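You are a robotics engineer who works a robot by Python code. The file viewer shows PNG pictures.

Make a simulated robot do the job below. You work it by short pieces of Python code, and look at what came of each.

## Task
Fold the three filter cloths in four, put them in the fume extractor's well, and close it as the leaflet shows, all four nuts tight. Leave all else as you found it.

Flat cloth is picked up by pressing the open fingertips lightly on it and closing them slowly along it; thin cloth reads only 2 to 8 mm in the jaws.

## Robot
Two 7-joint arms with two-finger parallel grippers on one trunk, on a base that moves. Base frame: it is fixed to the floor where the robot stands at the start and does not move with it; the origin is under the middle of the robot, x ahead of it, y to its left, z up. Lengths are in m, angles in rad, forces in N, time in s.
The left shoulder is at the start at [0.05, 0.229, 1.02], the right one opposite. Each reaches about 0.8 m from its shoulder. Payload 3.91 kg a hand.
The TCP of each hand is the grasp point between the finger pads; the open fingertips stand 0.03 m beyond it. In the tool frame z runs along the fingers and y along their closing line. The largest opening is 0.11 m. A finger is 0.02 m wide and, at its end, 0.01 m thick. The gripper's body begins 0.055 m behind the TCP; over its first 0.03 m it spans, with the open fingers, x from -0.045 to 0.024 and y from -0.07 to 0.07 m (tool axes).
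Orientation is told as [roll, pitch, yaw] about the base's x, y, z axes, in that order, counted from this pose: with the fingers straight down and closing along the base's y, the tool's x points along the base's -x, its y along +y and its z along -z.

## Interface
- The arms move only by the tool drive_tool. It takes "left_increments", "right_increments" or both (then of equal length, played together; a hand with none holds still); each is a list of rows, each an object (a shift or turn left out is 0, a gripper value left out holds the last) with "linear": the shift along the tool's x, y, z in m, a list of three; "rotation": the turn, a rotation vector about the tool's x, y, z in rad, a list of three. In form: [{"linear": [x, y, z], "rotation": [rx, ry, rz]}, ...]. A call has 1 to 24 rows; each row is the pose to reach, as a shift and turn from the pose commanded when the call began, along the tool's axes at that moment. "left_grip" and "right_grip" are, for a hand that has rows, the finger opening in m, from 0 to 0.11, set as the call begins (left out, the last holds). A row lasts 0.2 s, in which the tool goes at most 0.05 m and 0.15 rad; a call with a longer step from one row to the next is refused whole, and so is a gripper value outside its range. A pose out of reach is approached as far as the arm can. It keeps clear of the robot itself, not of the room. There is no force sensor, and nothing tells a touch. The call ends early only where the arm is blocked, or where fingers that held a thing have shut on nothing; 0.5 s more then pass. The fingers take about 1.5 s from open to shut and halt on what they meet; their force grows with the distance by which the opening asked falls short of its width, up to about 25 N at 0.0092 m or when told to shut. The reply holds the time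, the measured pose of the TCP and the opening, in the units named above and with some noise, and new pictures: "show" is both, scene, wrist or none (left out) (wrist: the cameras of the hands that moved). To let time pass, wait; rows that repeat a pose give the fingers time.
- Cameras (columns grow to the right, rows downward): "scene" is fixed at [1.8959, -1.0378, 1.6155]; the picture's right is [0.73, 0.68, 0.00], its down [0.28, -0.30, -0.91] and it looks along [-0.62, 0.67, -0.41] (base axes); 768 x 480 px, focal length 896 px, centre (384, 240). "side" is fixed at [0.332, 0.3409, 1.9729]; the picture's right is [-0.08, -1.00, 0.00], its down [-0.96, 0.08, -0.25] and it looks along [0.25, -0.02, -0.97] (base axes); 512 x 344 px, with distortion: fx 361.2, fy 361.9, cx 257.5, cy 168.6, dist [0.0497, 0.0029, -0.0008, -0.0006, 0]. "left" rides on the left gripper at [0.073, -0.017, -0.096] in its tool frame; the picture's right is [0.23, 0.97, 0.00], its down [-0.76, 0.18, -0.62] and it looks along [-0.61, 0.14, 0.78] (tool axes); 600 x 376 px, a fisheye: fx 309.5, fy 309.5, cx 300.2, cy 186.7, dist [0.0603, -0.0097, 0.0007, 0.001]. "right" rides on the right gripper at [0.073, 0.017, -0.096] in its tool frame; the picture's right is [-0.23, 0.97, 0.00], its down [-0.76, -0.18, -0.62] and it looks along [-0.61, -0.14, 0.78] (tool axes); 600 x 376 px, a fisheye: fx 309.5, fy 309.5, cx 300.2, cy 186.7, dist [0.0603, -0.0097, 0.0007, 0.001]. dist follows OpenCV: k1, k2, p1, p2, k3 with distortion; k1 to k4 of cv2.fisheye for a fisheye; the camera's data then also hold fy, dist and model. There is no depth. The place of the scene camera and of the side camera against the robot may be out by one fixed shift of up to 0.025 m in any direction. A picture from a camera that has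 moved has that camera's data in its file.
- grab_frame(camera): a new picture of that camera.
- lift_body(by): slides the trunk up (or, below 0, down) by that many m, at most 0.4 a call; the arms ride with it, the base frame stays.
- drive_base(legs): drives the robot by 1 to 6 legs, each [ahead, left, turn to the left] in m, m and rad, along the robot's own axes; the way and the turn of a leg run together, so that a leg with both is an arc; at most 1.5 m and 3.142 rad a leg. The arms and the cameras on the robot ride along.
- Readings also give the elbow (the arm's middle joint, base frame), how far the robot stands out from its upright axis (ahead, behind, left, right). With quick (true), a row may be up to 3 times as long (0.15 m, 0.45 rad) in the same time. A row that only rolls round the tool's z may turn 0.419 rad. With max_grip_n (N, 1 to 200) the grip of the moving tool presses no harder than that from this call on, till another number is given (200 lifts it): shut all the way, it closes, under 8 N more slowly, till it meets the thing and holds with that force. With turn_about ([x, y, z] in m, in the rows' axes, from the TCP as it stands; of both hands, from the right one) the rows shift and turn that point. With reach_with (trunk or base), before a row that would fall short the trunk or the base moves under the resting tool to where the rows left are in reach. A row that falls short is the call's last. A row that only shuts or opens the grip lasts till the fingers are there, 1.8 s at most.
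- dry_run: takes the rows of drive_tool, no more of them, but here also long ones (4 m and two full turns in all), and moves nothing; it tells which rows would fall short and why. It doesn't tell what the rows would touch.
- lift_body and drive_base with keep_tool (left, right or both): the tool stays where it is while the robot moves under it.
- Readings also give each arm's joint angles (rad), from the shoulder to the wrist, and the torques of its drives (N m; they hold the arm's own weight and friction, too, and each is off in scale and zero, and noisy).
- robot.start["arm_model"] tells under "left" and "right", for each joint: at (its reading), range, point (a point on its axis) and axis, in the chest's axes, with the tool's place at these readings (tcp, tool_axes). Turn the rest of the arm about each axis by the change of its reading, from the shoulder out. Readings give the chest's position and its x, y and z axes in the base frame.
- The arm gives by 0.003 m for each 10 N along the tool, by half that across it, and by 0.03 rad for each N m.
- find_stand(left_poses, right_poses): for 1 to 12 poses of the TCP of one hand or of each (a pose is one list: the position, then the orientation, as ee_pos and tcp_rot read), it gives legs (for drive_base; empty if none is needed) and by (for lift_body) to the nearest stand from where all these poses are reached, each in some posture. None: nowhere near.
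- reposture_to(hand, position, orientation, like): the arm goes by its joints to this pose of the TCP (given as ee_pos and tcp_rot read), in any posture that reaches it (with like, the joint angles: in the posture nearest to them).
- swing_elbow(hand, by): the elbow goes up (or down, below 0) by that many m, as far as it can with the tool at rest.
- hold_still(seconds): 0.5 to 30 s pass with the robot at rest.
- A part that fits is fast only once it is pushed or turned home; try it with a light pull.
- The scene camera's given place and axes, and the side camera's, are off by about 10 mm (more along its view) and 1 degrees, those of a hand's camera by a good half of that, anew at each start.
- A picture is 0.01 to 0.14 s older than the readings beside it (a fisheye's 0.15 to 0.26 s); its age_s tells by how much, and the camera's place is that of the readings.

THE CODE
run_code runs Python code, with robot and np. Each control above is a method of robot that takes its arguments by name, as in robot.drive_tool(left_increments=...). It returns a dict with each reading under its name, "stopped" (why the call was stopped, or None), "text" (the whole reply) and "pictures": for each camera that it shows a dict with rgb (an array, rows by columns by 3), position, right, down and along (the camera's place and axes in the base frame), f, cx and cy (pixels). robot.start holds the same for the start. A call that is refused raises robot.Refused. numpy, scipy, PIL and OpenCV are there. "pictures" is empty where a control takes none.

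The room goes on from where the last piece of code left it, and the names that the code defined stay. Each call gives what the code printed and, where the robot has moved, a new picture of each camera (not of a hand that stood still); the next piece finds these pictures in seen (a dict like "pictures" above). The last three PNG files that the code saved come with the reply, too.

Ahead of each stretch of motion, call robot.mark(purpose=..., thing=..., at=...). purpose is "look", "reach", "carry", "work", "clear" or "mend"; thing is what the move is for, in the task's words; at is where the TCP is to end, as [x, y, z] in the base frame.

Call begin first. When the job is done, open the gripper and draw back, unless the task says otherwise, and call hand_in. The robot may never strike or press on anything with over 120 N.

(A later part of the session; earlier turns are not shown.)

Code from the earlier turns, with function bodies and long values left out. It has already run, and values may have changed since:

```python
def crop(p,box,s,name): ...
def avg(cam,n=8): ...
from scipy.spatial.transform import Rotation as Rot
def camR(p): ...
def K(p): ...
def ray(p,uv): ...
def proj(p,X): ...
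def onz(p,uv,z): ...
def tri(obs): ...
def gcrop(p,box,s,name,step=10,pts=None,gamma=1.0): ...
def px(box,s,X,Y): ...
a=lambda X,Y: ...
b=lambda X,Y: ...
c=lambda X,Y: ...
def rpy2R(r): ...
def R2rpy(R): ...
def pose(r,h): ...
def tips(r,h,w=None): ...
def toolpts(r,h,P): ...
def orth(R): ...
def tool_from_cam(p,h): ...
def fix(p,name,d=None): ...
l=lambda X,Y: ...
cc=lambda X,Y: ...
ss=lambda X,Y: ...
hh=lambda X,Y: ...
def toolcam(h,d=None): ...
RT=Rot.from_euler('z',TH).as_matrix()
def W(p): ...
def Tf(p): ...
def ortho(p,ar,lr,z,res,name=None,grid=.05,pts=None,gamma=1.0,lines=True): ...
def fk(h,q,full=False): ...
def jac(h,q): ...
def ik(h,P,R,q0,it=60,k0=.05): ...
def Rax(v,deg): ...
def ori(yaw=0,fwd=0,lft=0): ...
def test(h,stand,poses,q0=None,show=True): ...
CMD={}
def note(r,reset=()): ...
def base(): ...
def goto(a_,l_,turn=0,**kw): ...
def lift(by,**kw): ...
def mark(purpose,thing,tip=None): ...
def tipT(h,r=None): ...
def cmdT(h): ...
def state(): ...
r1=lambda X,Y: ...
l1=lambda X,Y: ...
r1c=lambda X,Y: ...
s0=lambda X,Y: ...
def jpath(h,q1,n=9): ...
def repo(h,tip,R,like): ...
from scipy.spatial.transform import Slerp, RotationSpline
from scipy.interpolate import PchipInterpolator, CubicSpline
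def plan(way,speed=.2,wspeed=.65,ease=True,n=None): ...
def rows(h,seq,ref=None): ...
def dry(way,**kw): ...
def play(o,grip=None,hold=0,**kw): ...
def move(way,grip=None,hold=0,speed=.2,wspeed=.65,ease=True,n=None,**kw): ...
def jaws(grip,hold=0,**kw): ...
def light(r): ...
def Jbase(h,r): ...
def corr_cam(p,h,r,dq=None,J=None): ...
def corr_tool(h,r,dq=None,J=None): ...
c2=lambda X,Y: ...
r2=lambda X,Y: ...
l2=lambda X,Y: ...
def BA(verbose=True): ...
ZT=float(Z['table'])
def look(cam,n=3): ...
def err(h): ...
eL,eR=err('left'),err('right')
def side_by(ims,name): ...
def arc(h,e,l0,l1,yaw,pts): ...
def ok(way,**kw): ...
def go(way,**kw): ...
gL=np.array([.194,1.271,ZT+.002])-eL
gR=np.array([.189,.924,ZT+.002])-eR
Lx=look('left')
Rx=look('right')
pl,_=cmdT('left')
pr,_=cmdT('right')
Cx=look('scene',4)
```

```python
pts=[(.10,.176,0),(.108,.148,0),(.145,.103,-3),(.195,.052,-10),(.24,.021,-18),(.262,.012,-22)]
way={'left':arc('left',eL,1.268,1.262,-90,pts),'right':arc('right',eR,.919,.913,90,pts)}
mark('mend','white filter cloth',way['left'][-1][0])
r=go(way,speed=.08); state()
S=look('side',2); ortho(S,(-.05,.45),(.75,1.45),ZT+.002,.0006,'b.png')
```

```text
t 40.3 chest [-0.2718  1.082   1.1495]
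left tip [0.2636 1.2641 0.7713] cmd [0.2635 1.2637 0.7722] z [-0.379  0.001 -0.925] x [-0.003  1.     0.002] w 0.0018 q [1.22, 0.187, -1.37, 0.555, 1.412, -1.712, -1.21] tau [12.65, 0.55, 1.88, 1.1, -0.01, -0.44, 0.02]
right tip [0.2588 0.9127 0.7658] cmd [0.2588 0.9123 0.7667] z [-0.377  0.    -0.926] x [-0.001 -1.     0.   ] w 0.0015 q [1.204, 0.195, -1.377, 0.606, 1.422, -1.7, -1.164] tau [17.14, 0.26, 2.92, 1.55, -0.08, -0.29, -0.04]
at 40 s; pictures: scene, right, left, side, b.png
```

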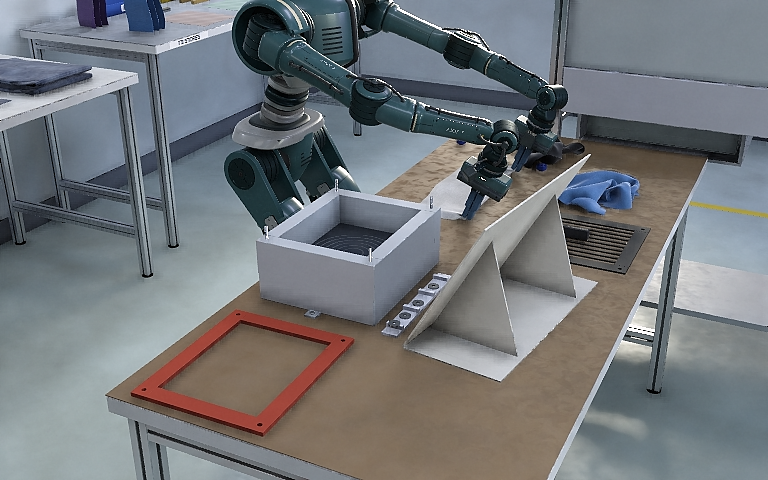

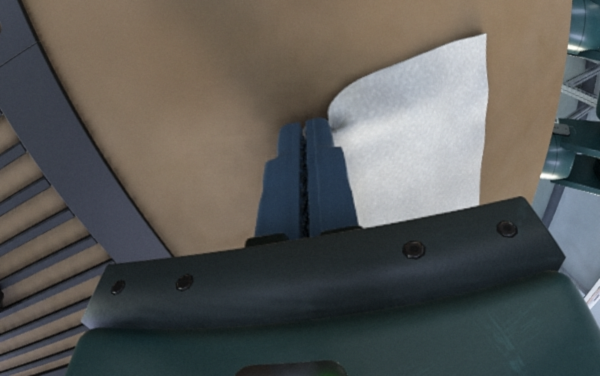

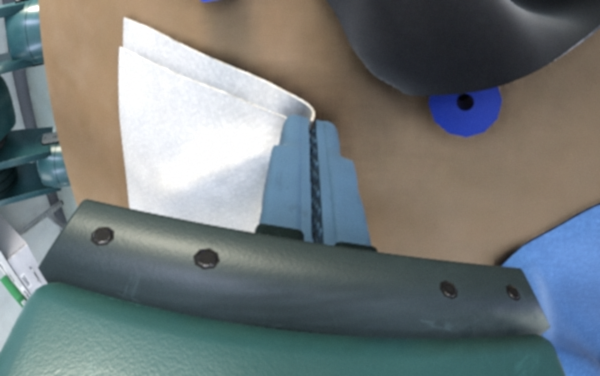

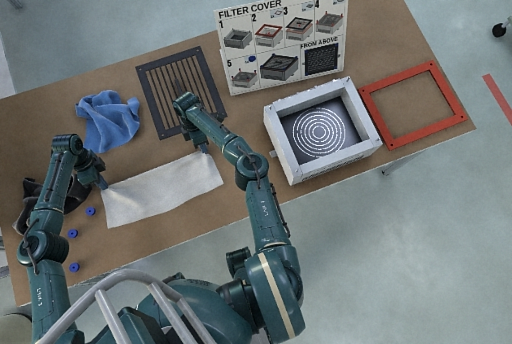

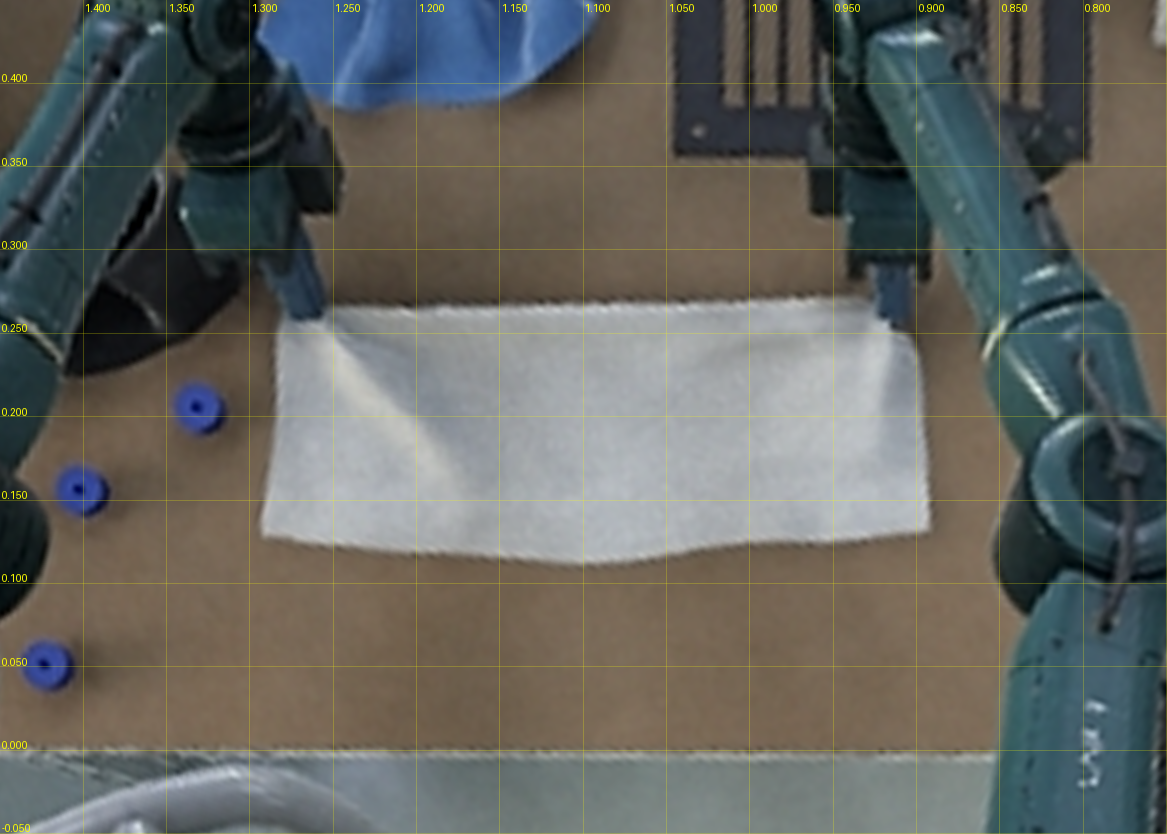

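```python
pl,_=cmdT('left'); pr,_=cmdT('right')
fL=np.array([.256,1.091,ZT])-eL; nR=np.array([.124,1.092,ZT])-eR
way={'left':[(pl+[.004,0,.008],ori(-90,-22)),(pl+[.008,0,.025],ori(-90,-20)),(pl+[.005,-.02,.07],ori(-110,-10)),(fL+[.005,.05,.08],ori(-165,0)),(fL+[0,0,.06],ori(-180,0))],
     'right':[(pr+[.004,0,.008],ori(90,-22)),(pr+[.008,0,.025],ori(90,-20)),(pr+[-.04,.01,.07],ori(70,-8)),(nR+[0,-.07,.08],ori(15,12)),(nR+[0,0,.06],ori(0,15))]}
o1=plan({h:way[h][:2] for h in way},speed=.04,ease=False)
print(ok(way))
```

```text
True
at 40 s; pictures: scene, side
```

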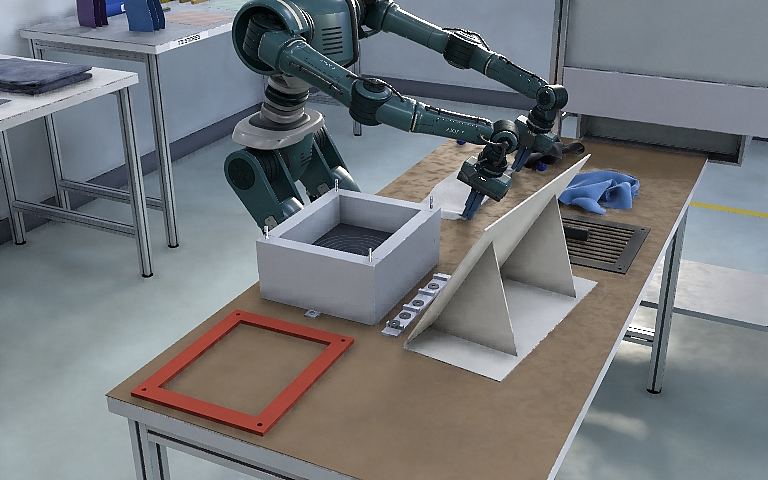

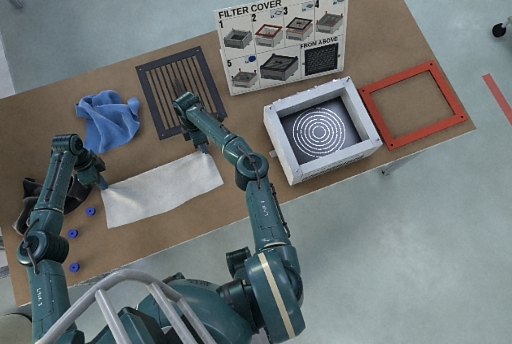

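```python
def plan(way,speed=.2,wspeed=.65,ease=True,n=None):
    hs=list(way); pts={h:[cmdT(h)]+[(np.array(w[0],float),w[1]) for w in way[h]] for h in hs}; m=len(pts[hs[0]])
    sp=list(speed) if np.ndim(speed) else [speed]*(m-1)
    seg=[max(max(np.linalg.norm(pts[h][i+1][0]-pts[h][i][0])/sp[i],Rot.from_matrix(pts[h][i+1][1]@pts[h][i][1].T).magnitude()/wspeed) for h in hs)+1e-3 for i in range(m-1)]
    t=np.r_[0,np.cumsum(seg)]; N=max(1,int(np.ceil(t[-1]/.2))+(1 if ease else 0)) if n is None else n
    while True:
        s=np.arange(1,N+1)/N
        if ease and N>2:
            v=np.minimum(1,np.minimum(np.arange(1,N+1),np.arange(N,0,-1))/2.); s=np.cumsum(v)/v.sum()
        s=np.clip(s*t[-1],0,t[-1]); out={}; good=True
        for h in hs:
            P=PchipInterpolator(t,np.array([p for p,R in pts[h]]))(s); Rs=Slerp(t,Rot.from_matrix([R for p,R in pts[h]]))(s).as_matrix()
            out[h]=[(W(p)-(RT@R)[:,2]*.03,RT@R) for p,R in zip(P,Rs)]
            pr=CMD[h]
            for q in out[h]:
                dv=Rot.from_matrix(pr[1].T@q[1]).as_rotvec()
                if np.linalg.norm(q[0]-pr[0])>.049 or np.linalg.norm(dv)>.146: good=False
                pr=q
        if good: return out
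        N+=1
mark('reach','white filter cloth',way['left'][-1][0])
r=move(way,grip=.05,speed=[.02,.05,.15,.2,.12]); state()
S=look('side',2); ortho(S,(-.05,.45),(.75,1.45),ZT+.002,.0006,'b.png')
Rx=look('right'); Lx=look('left')
ortho(Rx,(.05,.35),(.85,1.33),ZT+.003,.0004,'a.png',gamma=1.6)
ortho(Lx,(.05,.35),(.85,1.33),ZT+.003,.0004,'c.png',gamma=1.6)
```

```text
t 45.2 chest [-0.2717  1.0819  1.1494]
left tip [0.2579 1.093  0.8194] cmd [0.2575 1.0927 0.8202] z [-0.007  0.005 -1.   ] x [ 1.     0.002 -0.007] w 0.0504 q [1.295, 0.12, -1.48, 1.103, 1.304, -1.506, -2.162] tau [12.14, -1.11, 3.98, 1.01, -0.01, -0.14, 0.02]
right tip [0.1212 1.0918 0.8149] cmd [0.1208 1.0913 0.8147] z [ 0.257  0.002 -0.966] x [-0.966 -0.    -0.257] w 0.0504 q [0.997, 0.253, -1.4, 1.883, 0.778, -1.724, 1.494] tau [11.25, -1.07, 5.16, 3.71, -0.13, 0.09, -0.01]
at 45 s; pictures: scene, right, left, side, b.png, a.png, c.png
```

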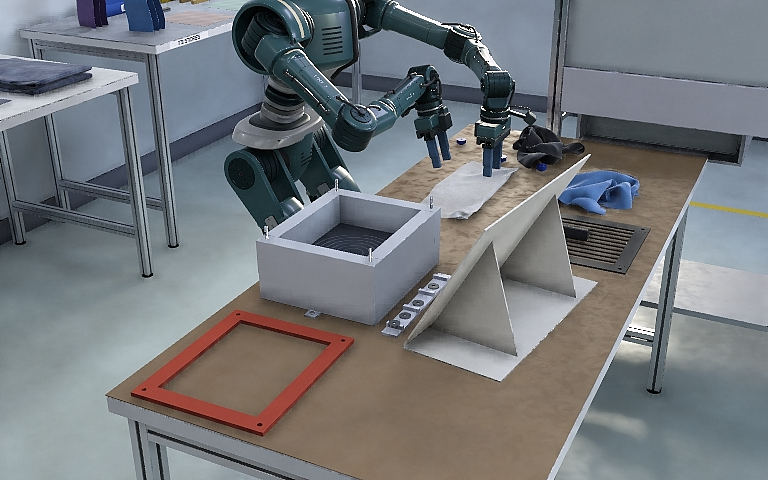

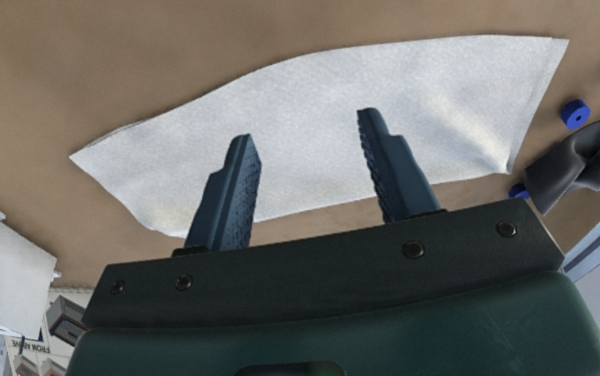

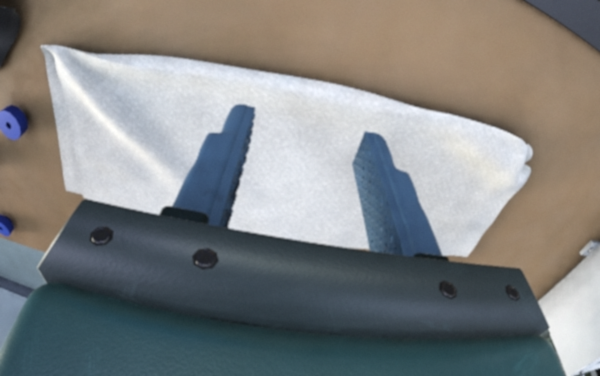

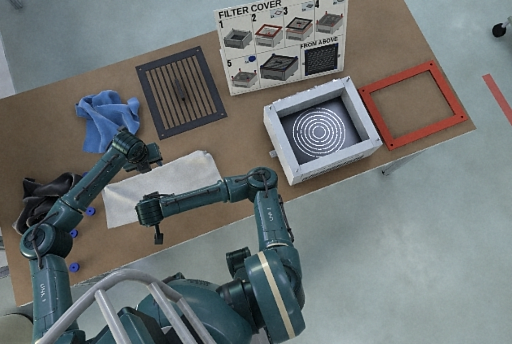

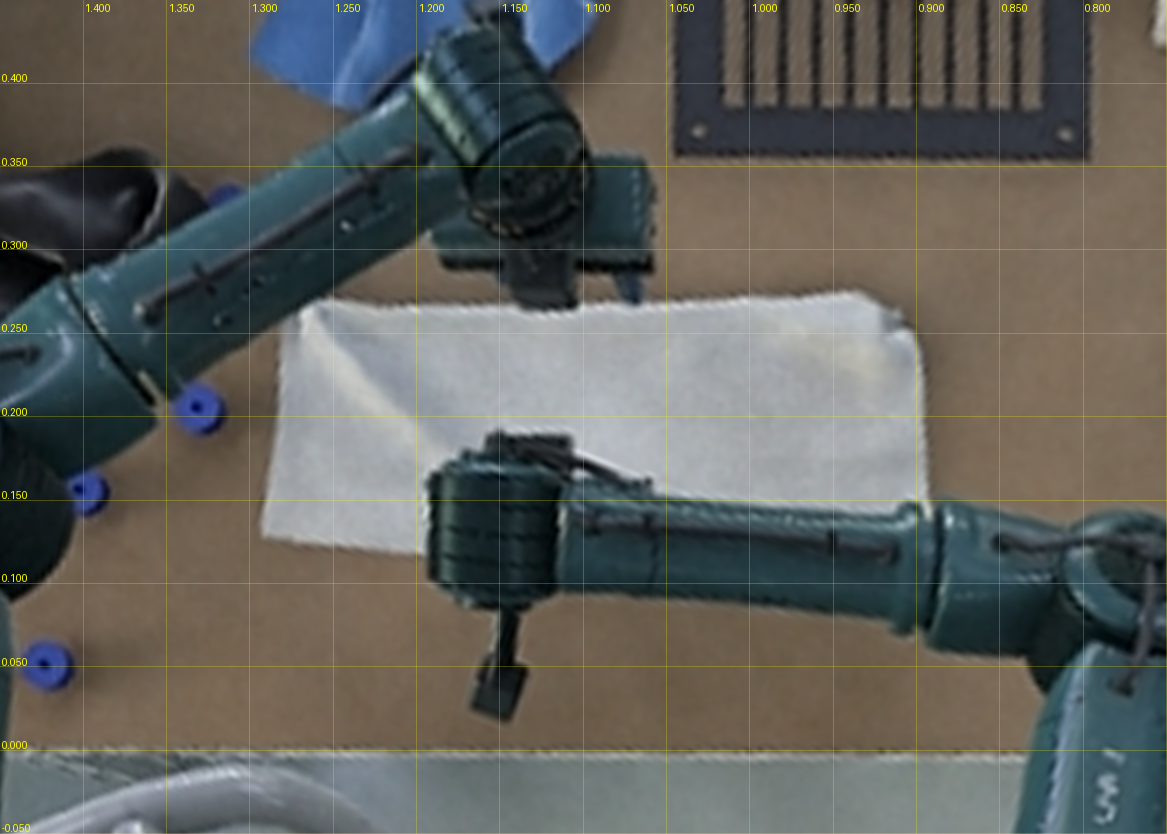

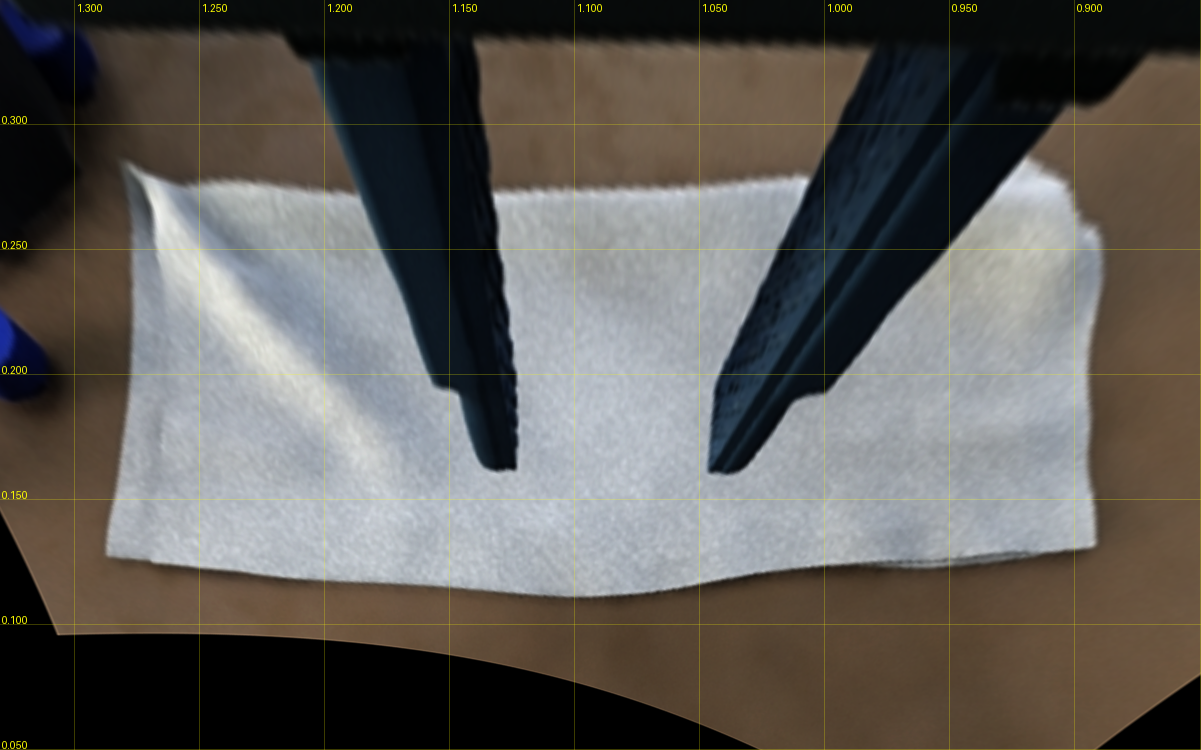

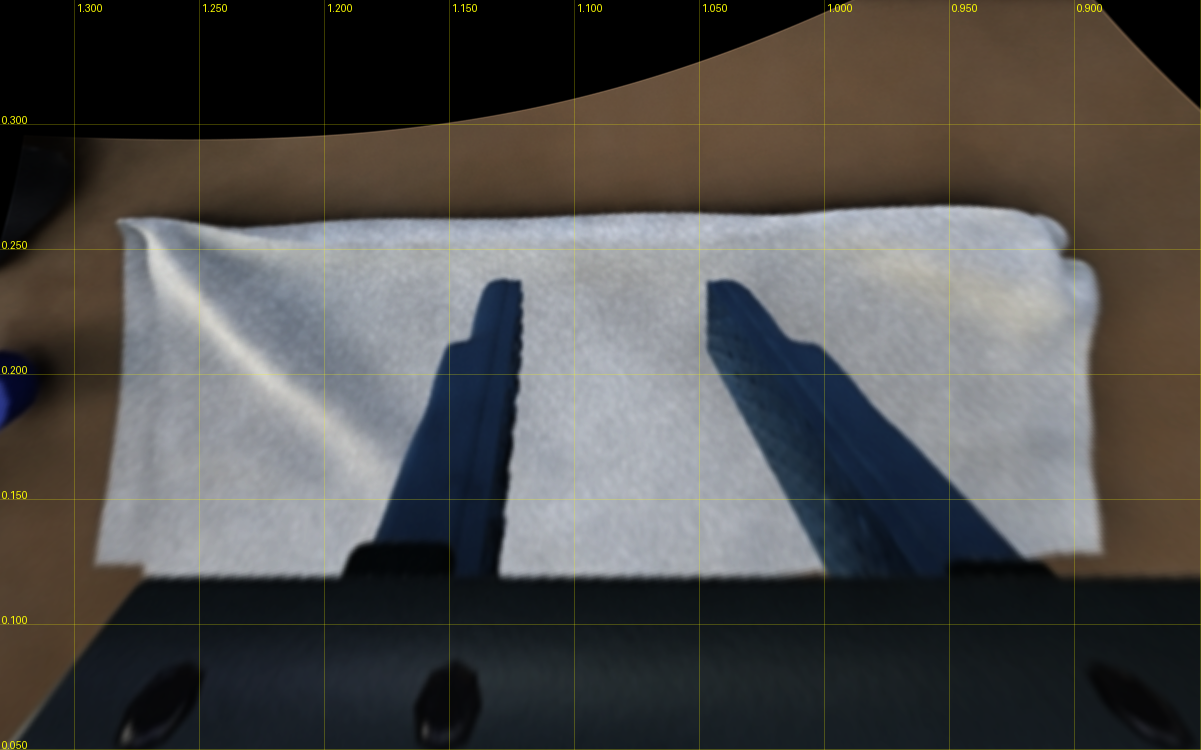

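```python
eL,eR=err('left'),err('right'); print(eL,eR)
fL=np.array([.250,1.086,ZT])-eL; nR=np.array([.142,1.086,ZT+.0025])-eR
way={'left':[(fL+[0,0,.02],ori(-180,0)),(fL,ori(-180,0))],'right':[(nR+[0,0,.02],ori(0,15)),(nR,ori(0,15))]}
r=go(way,grip=.06,speed=[.12,.06]); state()
Rb=look('right',1); Sb=look('side',1)
mark('work','white filter cloth',fL)
r=jaws({'left':.03,'right':.03}); r=jaws({'left':0,'right':0}); state()
Rx=look('right'); Lx=look('left')
gcrop(Lx,(200,50,430,200),3.3,'t1.jpg',step=20,gamma=1.8); gcrop(Rx,(190,30,420,180),3.3,'t2.jpg',step=20,gamma=1.8); side_by(['t1.jpg','t2.jpg'],'a.png')
S=look('side',2); ortho(S,(-.05,.45),(.75,1.45),ZT+.002,.0006,'b.png')
```

```text
[-0.0021 -0.0014 -0.0011] [0.0032 0.0011 0.003 ]
t 46.9 chest [-0.2733  1.0825  1.1493]
left tip [0.252  1.0876 0.7643] cmd [0.2521 1.0874 0.76  ] z [-0.007 -0.    -1.   ] x [ 1.     0.002 -0.007] w 0.0603 q [1.203, 0.079, -1.51, 1.016, 1.248, -1.41, -2.19] tau [8.87, -1.55, 2.22, -0.04, -0.48, 0.72, -0.03]
right tip [0.1382 1.0866 0.7616] cmd [0.1388 1.0849 0.7583] z [ 0.259  0.002 -0.966] x [-0.966 -0.    -0.259] w 0.0597 q [0.932, 0.269, -1.445, 1.752, 0.7, -1.581, 1.424] tau [8.8, 0.04, 3.57, 2.17, -0.06, -0.3, 0.04]
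t 53.3 chest [-0.2732  1.0821  1.1493]
left tip [0.2523 1.0887 0.7643] cmd [0.2521 1.0874 0.76  ] z [-0.005  0.005 -1.   ] x [ 1.     0.007 -0.005] w 0.003 q [1.203, 0.08, -1.51, 1.018, 1.243, -1.415, -2.183] tau [8.73, -2.77, 2.44, 0.57, -0.17, 1.53, -0.07]
right tip [0.1393 1.0851 0.7613] cmd [0.1388 1.0849 0.7583] z [ 0.257 -0.001 -0.966] x [-0.966 -0.003 -0.257] w 0.0027 q [0.932, 0.271, -1.443, 1.751, 0.7, -1.581, 1.417] tau [8.84, -2.12, 3.38, 3.54, 0.47, 0.38, -0.01]
at 53 s; pictures: scene, right, left, side, a.png, b.png
```

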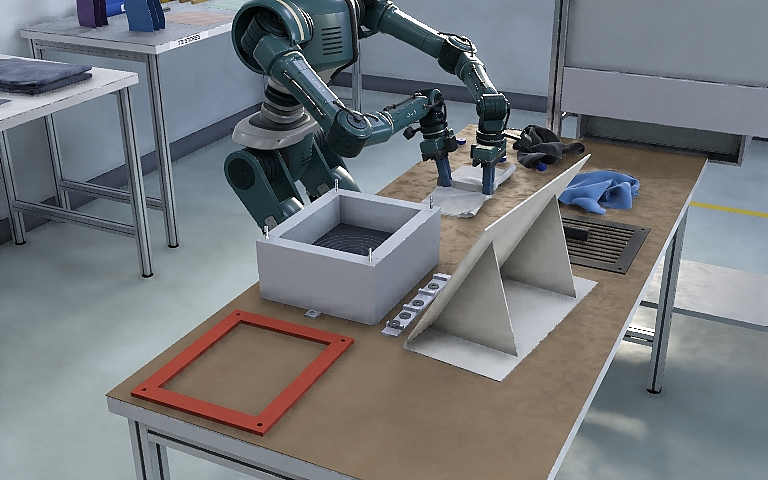

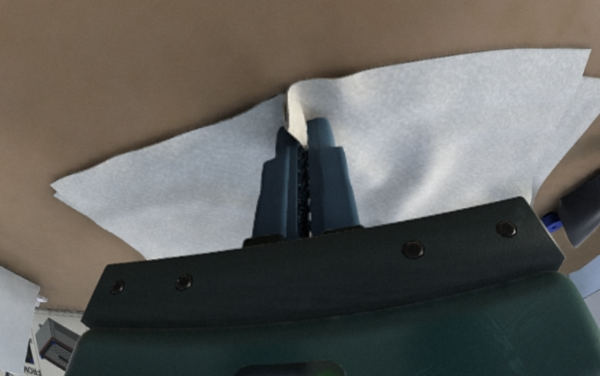

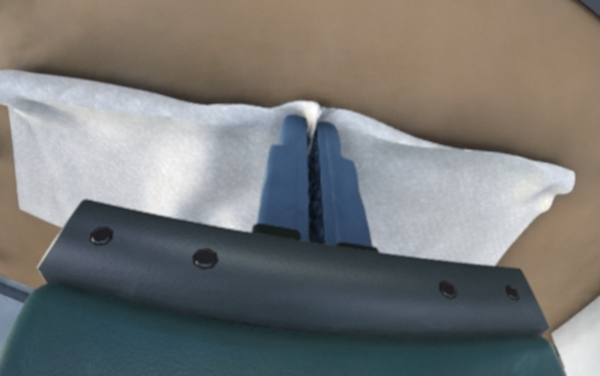

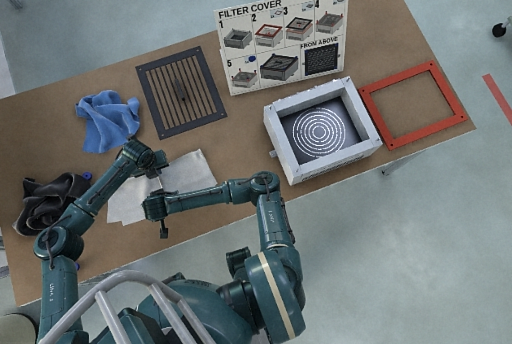

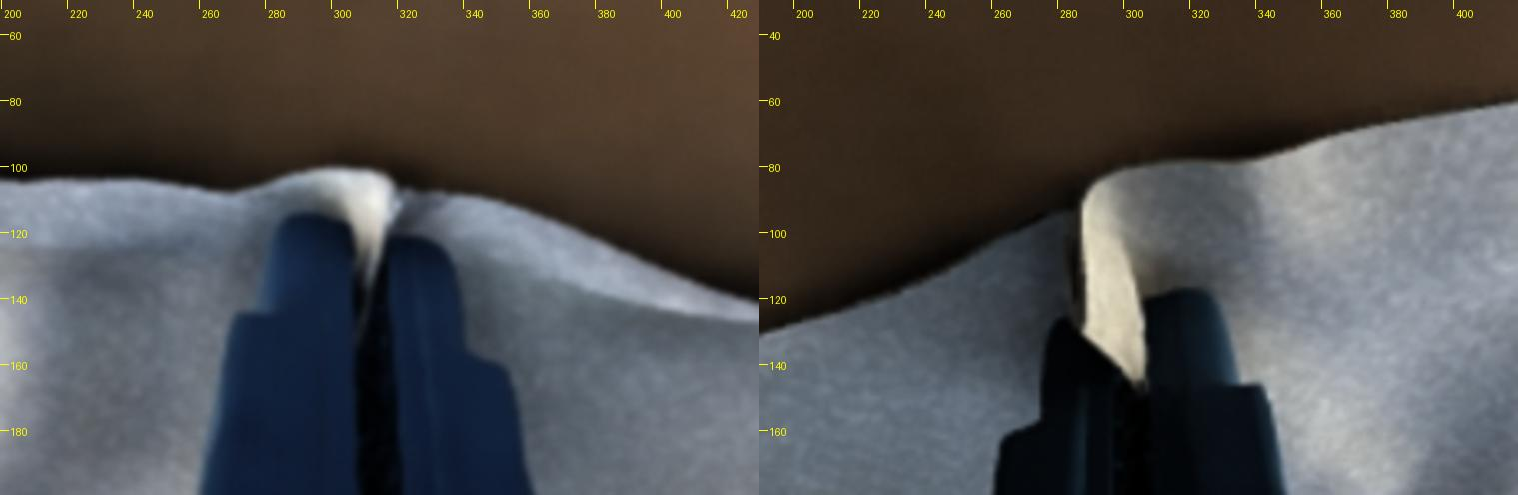

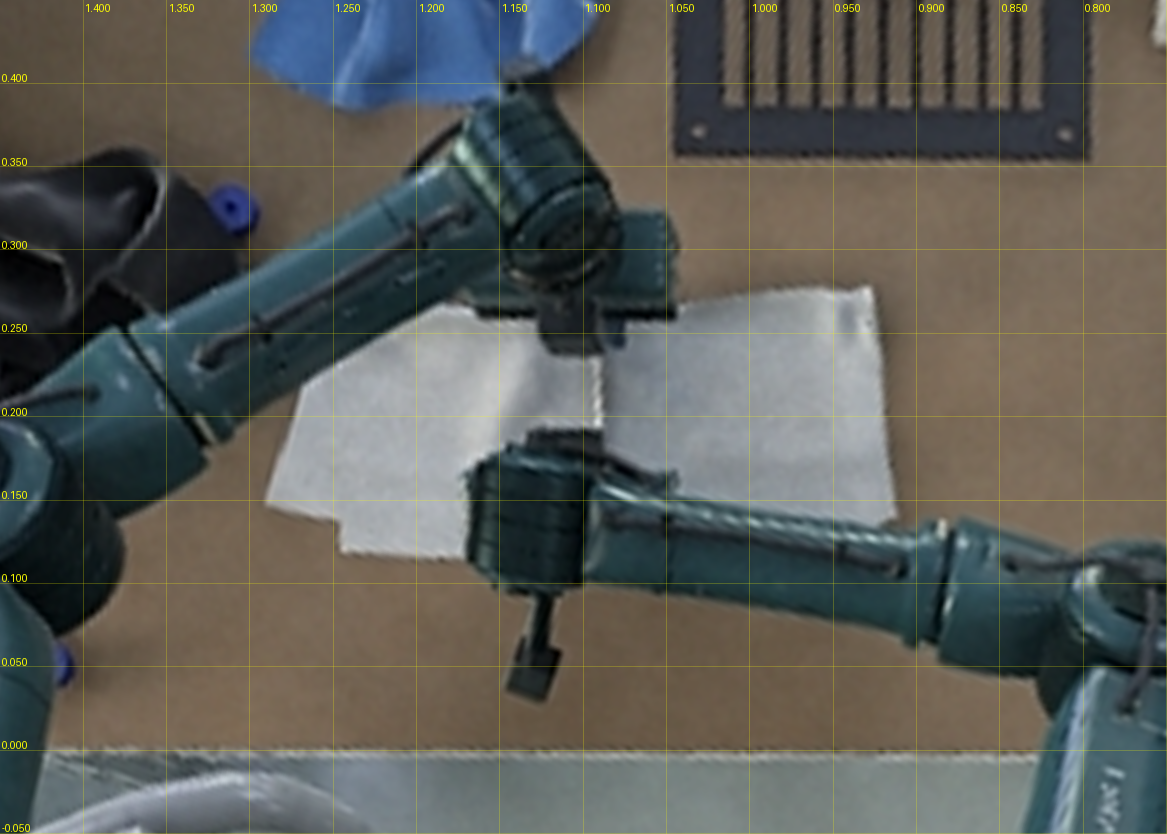

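```python
ortho(Rx,(.08,.32),(.87,1.33),ZT+.003,.0003,'a.png',gamma=1.8)
ortho(Lx,(.08,.32),(.87,1.33),ZT+.003,.0003,'b.png',gamma=1.8)
Cx=look('scene',4); gcrop(Cx,(405,150,525,225),11,'c.png',step=20,gamma=1.8)
```

```text
at 53 s; pictures: a.png, b.png, c.png
```

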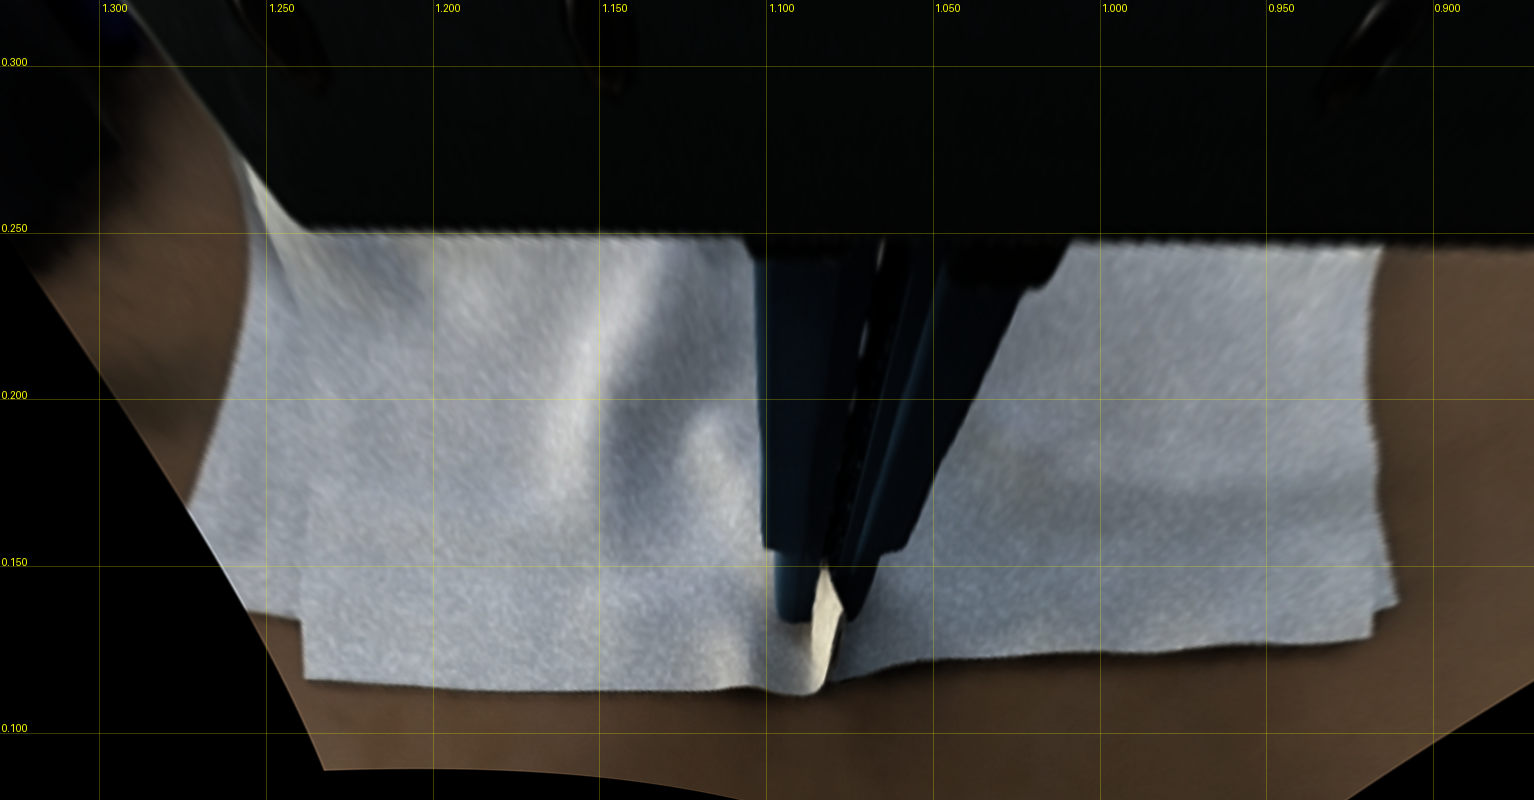

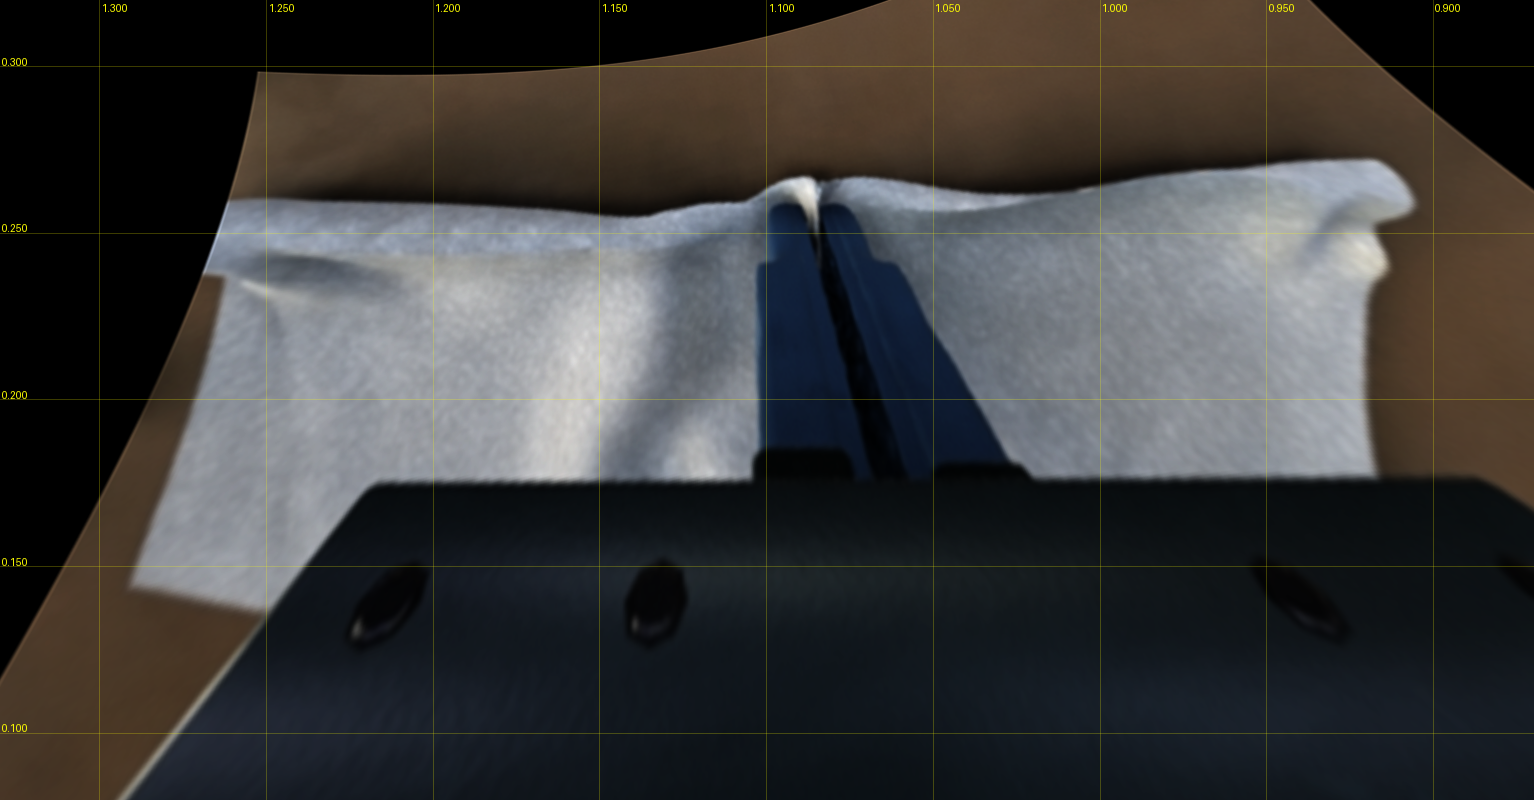

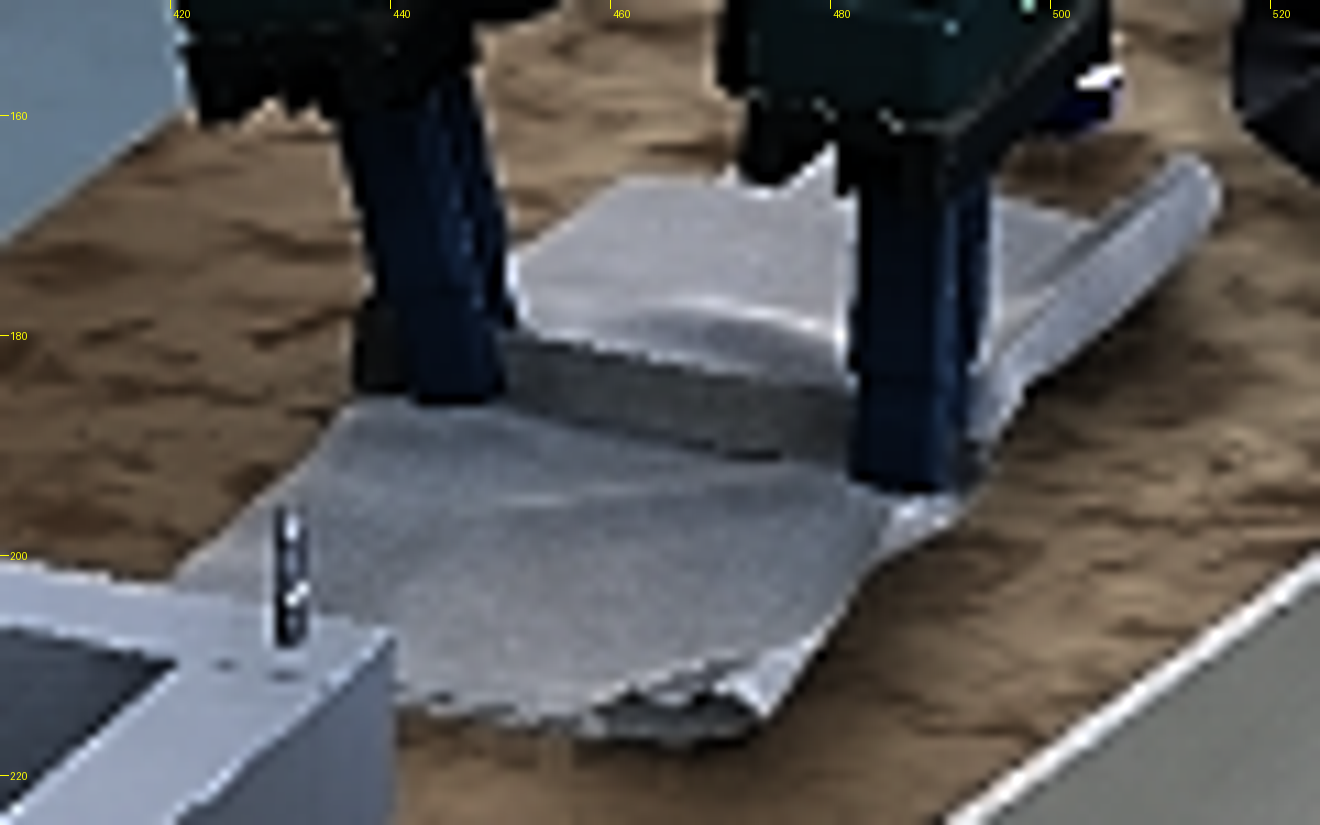

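```python
pl,Rl_=cmdT('left'); pr,Rr_=cmdT('right')
mark('mend','white filter cloth',pr+[.033,0,.008])
r=go({'left':[(pl+[.003,0,.009],Rl_),(pl+[.028,0,.009],Rl_)],'right':[(pr+[.003,0,.008],Rr_),(pr+[.033,0,.008],Rr_)]},speed=.04); state()
Rx=look('right',2); Lx=look('left',2)
ortho(Rx,(.08,.32),(.87,1.33),ZT+.003,.0003,'a.png',gamma=1.8)
ortho(Lx,(.10,.34),(.87,1.33),ZT+.003,.0003,'b.png',gamma=1.8)
```

```text
t 55.0 chest [-0.2718  1.0822  1.1484]
left tip [0.2808 1.0886 0.7688] cmd [0.2801 1.0874 0.769 ] z [-0.007 -0.002 -1.   ] x [ 1.     0.007 -0.007] w 0.0024 q [1.225, 0.009, -1.484, 0.834, 1.264, -1.405, -2.302] tau [12.02, -1.94, 3.22, 1.16, -0.13, 0.13, 0.03]
right tip [0.1715 1.0852 0.7671] cmd [0.1718 1.0849 0.7663] z [ 0.252  0.003 -0.968] x [-0.968 -0.003 -0.252] w 0.0027 q [0.983, 0.253, -1.422, 1.655, 0.756, -1.543, 1.347] tau [12.08, -1.11, 5.3, 3.91, -0.32, 0.07, 0.04]
at 55 s; pictures: scene, right, left, side, a.png, b.png
```

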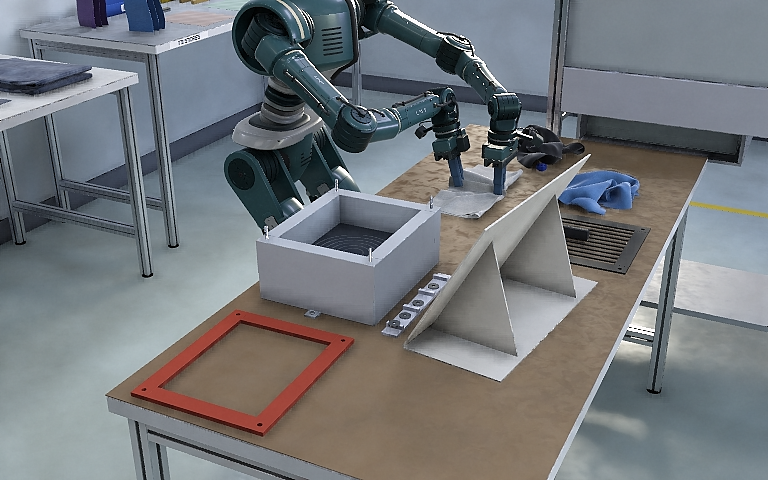

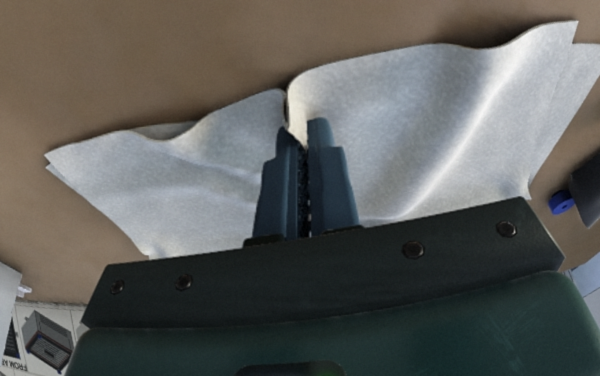

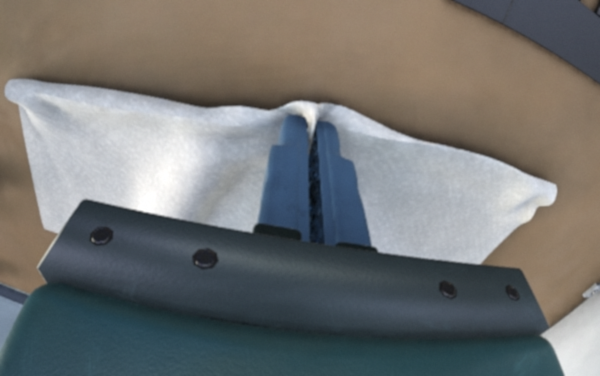

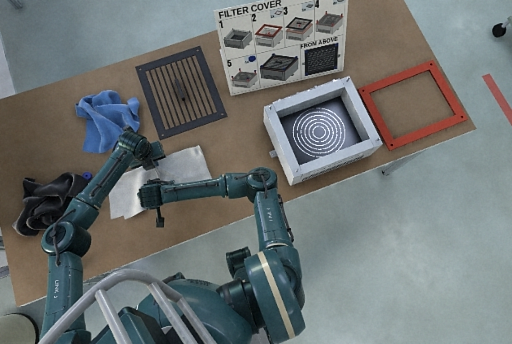

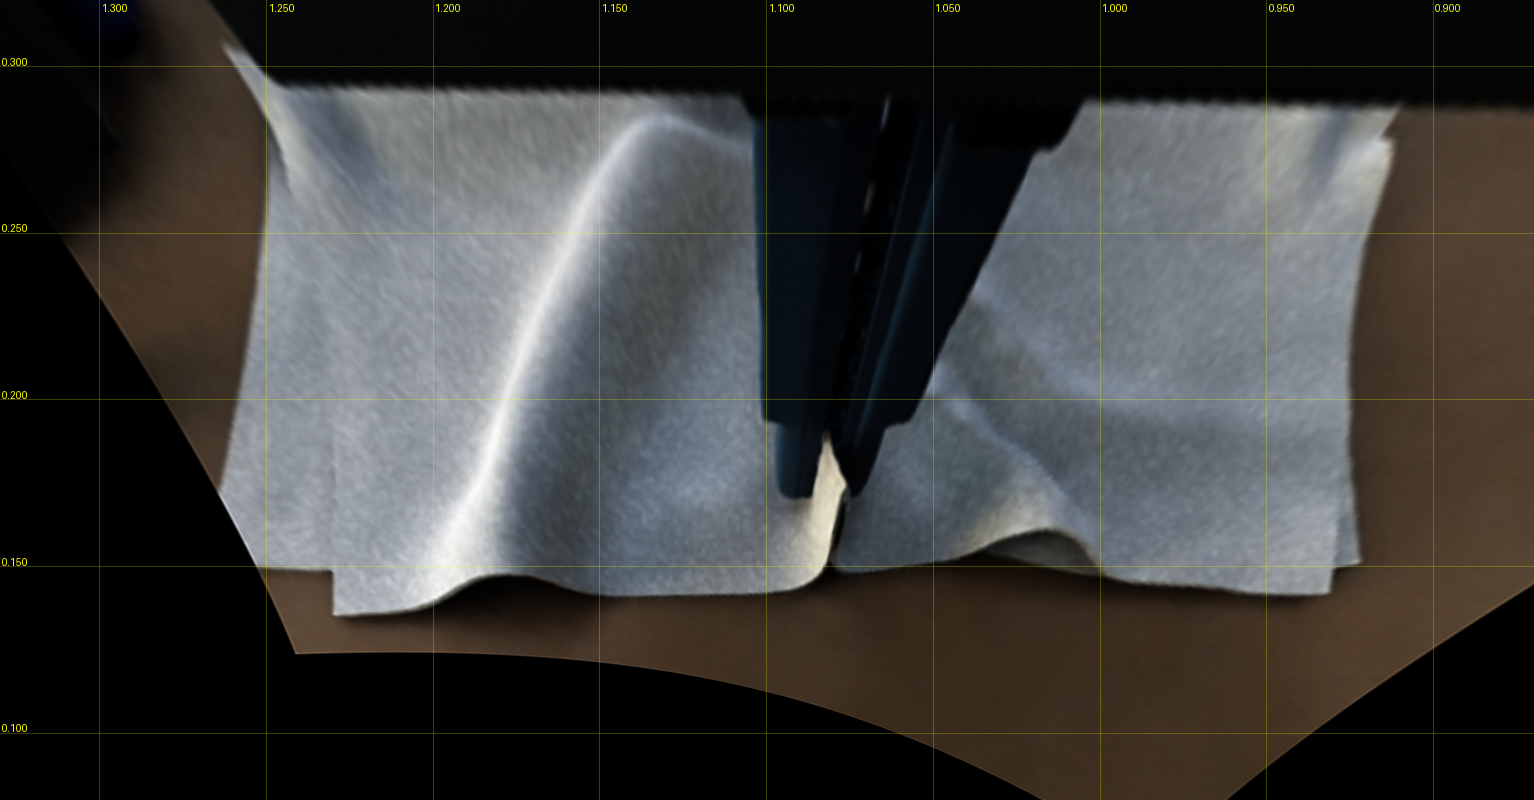

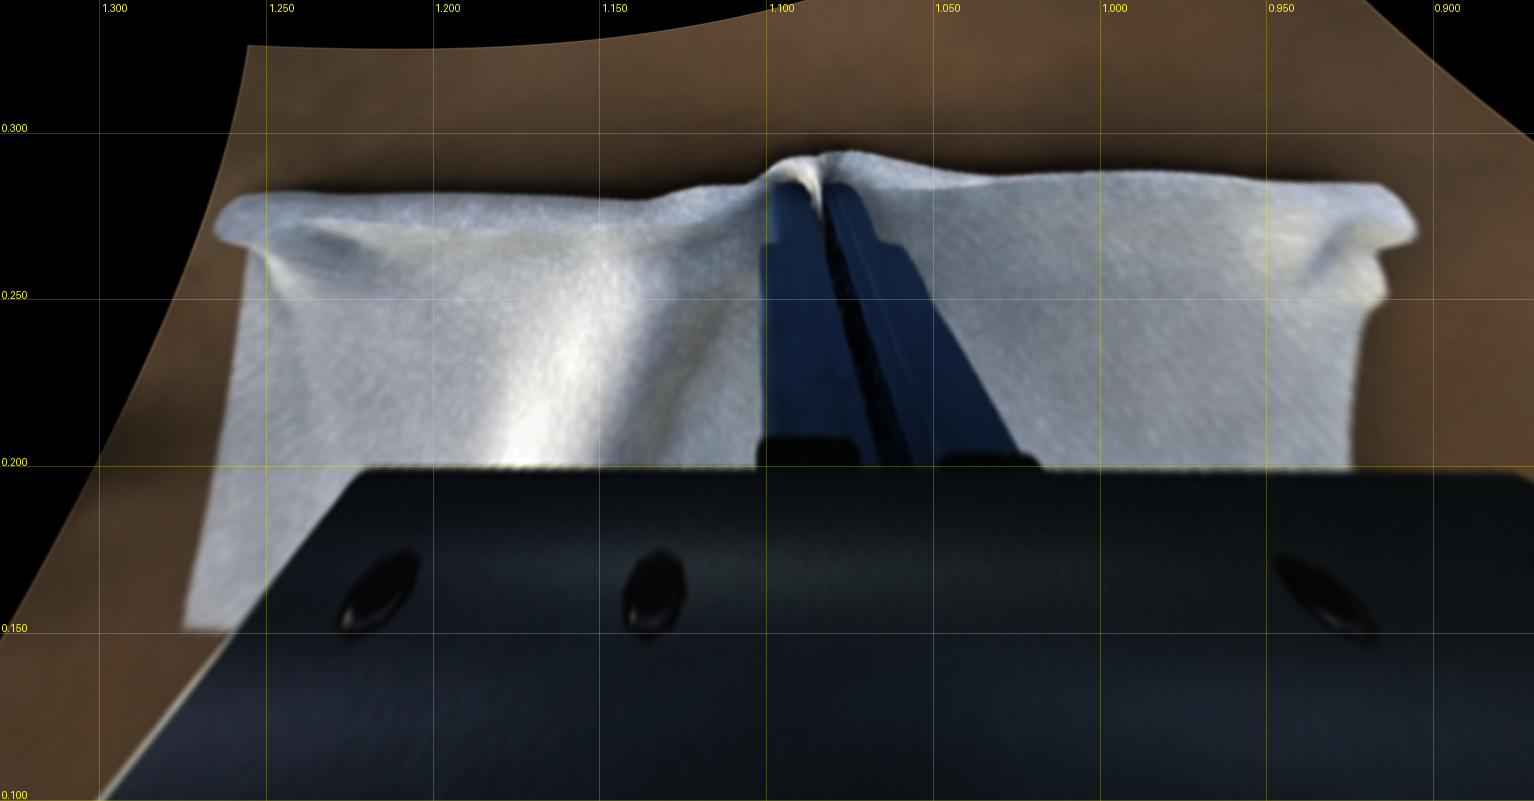

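```python
pr,Rr_=cmdT('right')
mark('mend','white filter cloth',pr+[.04,0,.008])
r=go({'right':[(pr+[.015,0,.012],ori(0,24)),(pr+[.04,0,.008],ori(0,34))]},speed=.05); state()
Rx=look('right',2)
ortho(Rx,(.08,.32),(.87,1.33),ZT+.003,.0003,'a.png',gamma=1.8)
```

```text
t 56.8 chest [-0.2718  1.0821  1.1484]
left tip [0.2808 1.0887 0.768 ] cmd [0.2801 1.0874 0.769 ] z [-0.007 -0.002 -1.   ] x [ 1.     0.007 -0.007] w 0.0024 q [1.225, 0.007, -1.484, 0.833, 1.264, -1.403, -2.302] tau [11.92, -2.32, 3.02, 0.95, -0.06, -0.01, -0.06]
right tip [0.212  1.0857 0.7745] cmd [0.2118 1.0849 0.7743] z [ 0.555  0.003 -0.832] x [-0.832  0.001 -0.555] w 0.0027 q [0.974, 0.269, -1.517, 1.702, 0.401, -1.461, 1.471] tau [11.65, -0.86, 5.52, 3.79, -0.6, 0.13, 0.01]
at 57 s; pictures: scene, right, side, a.png
```

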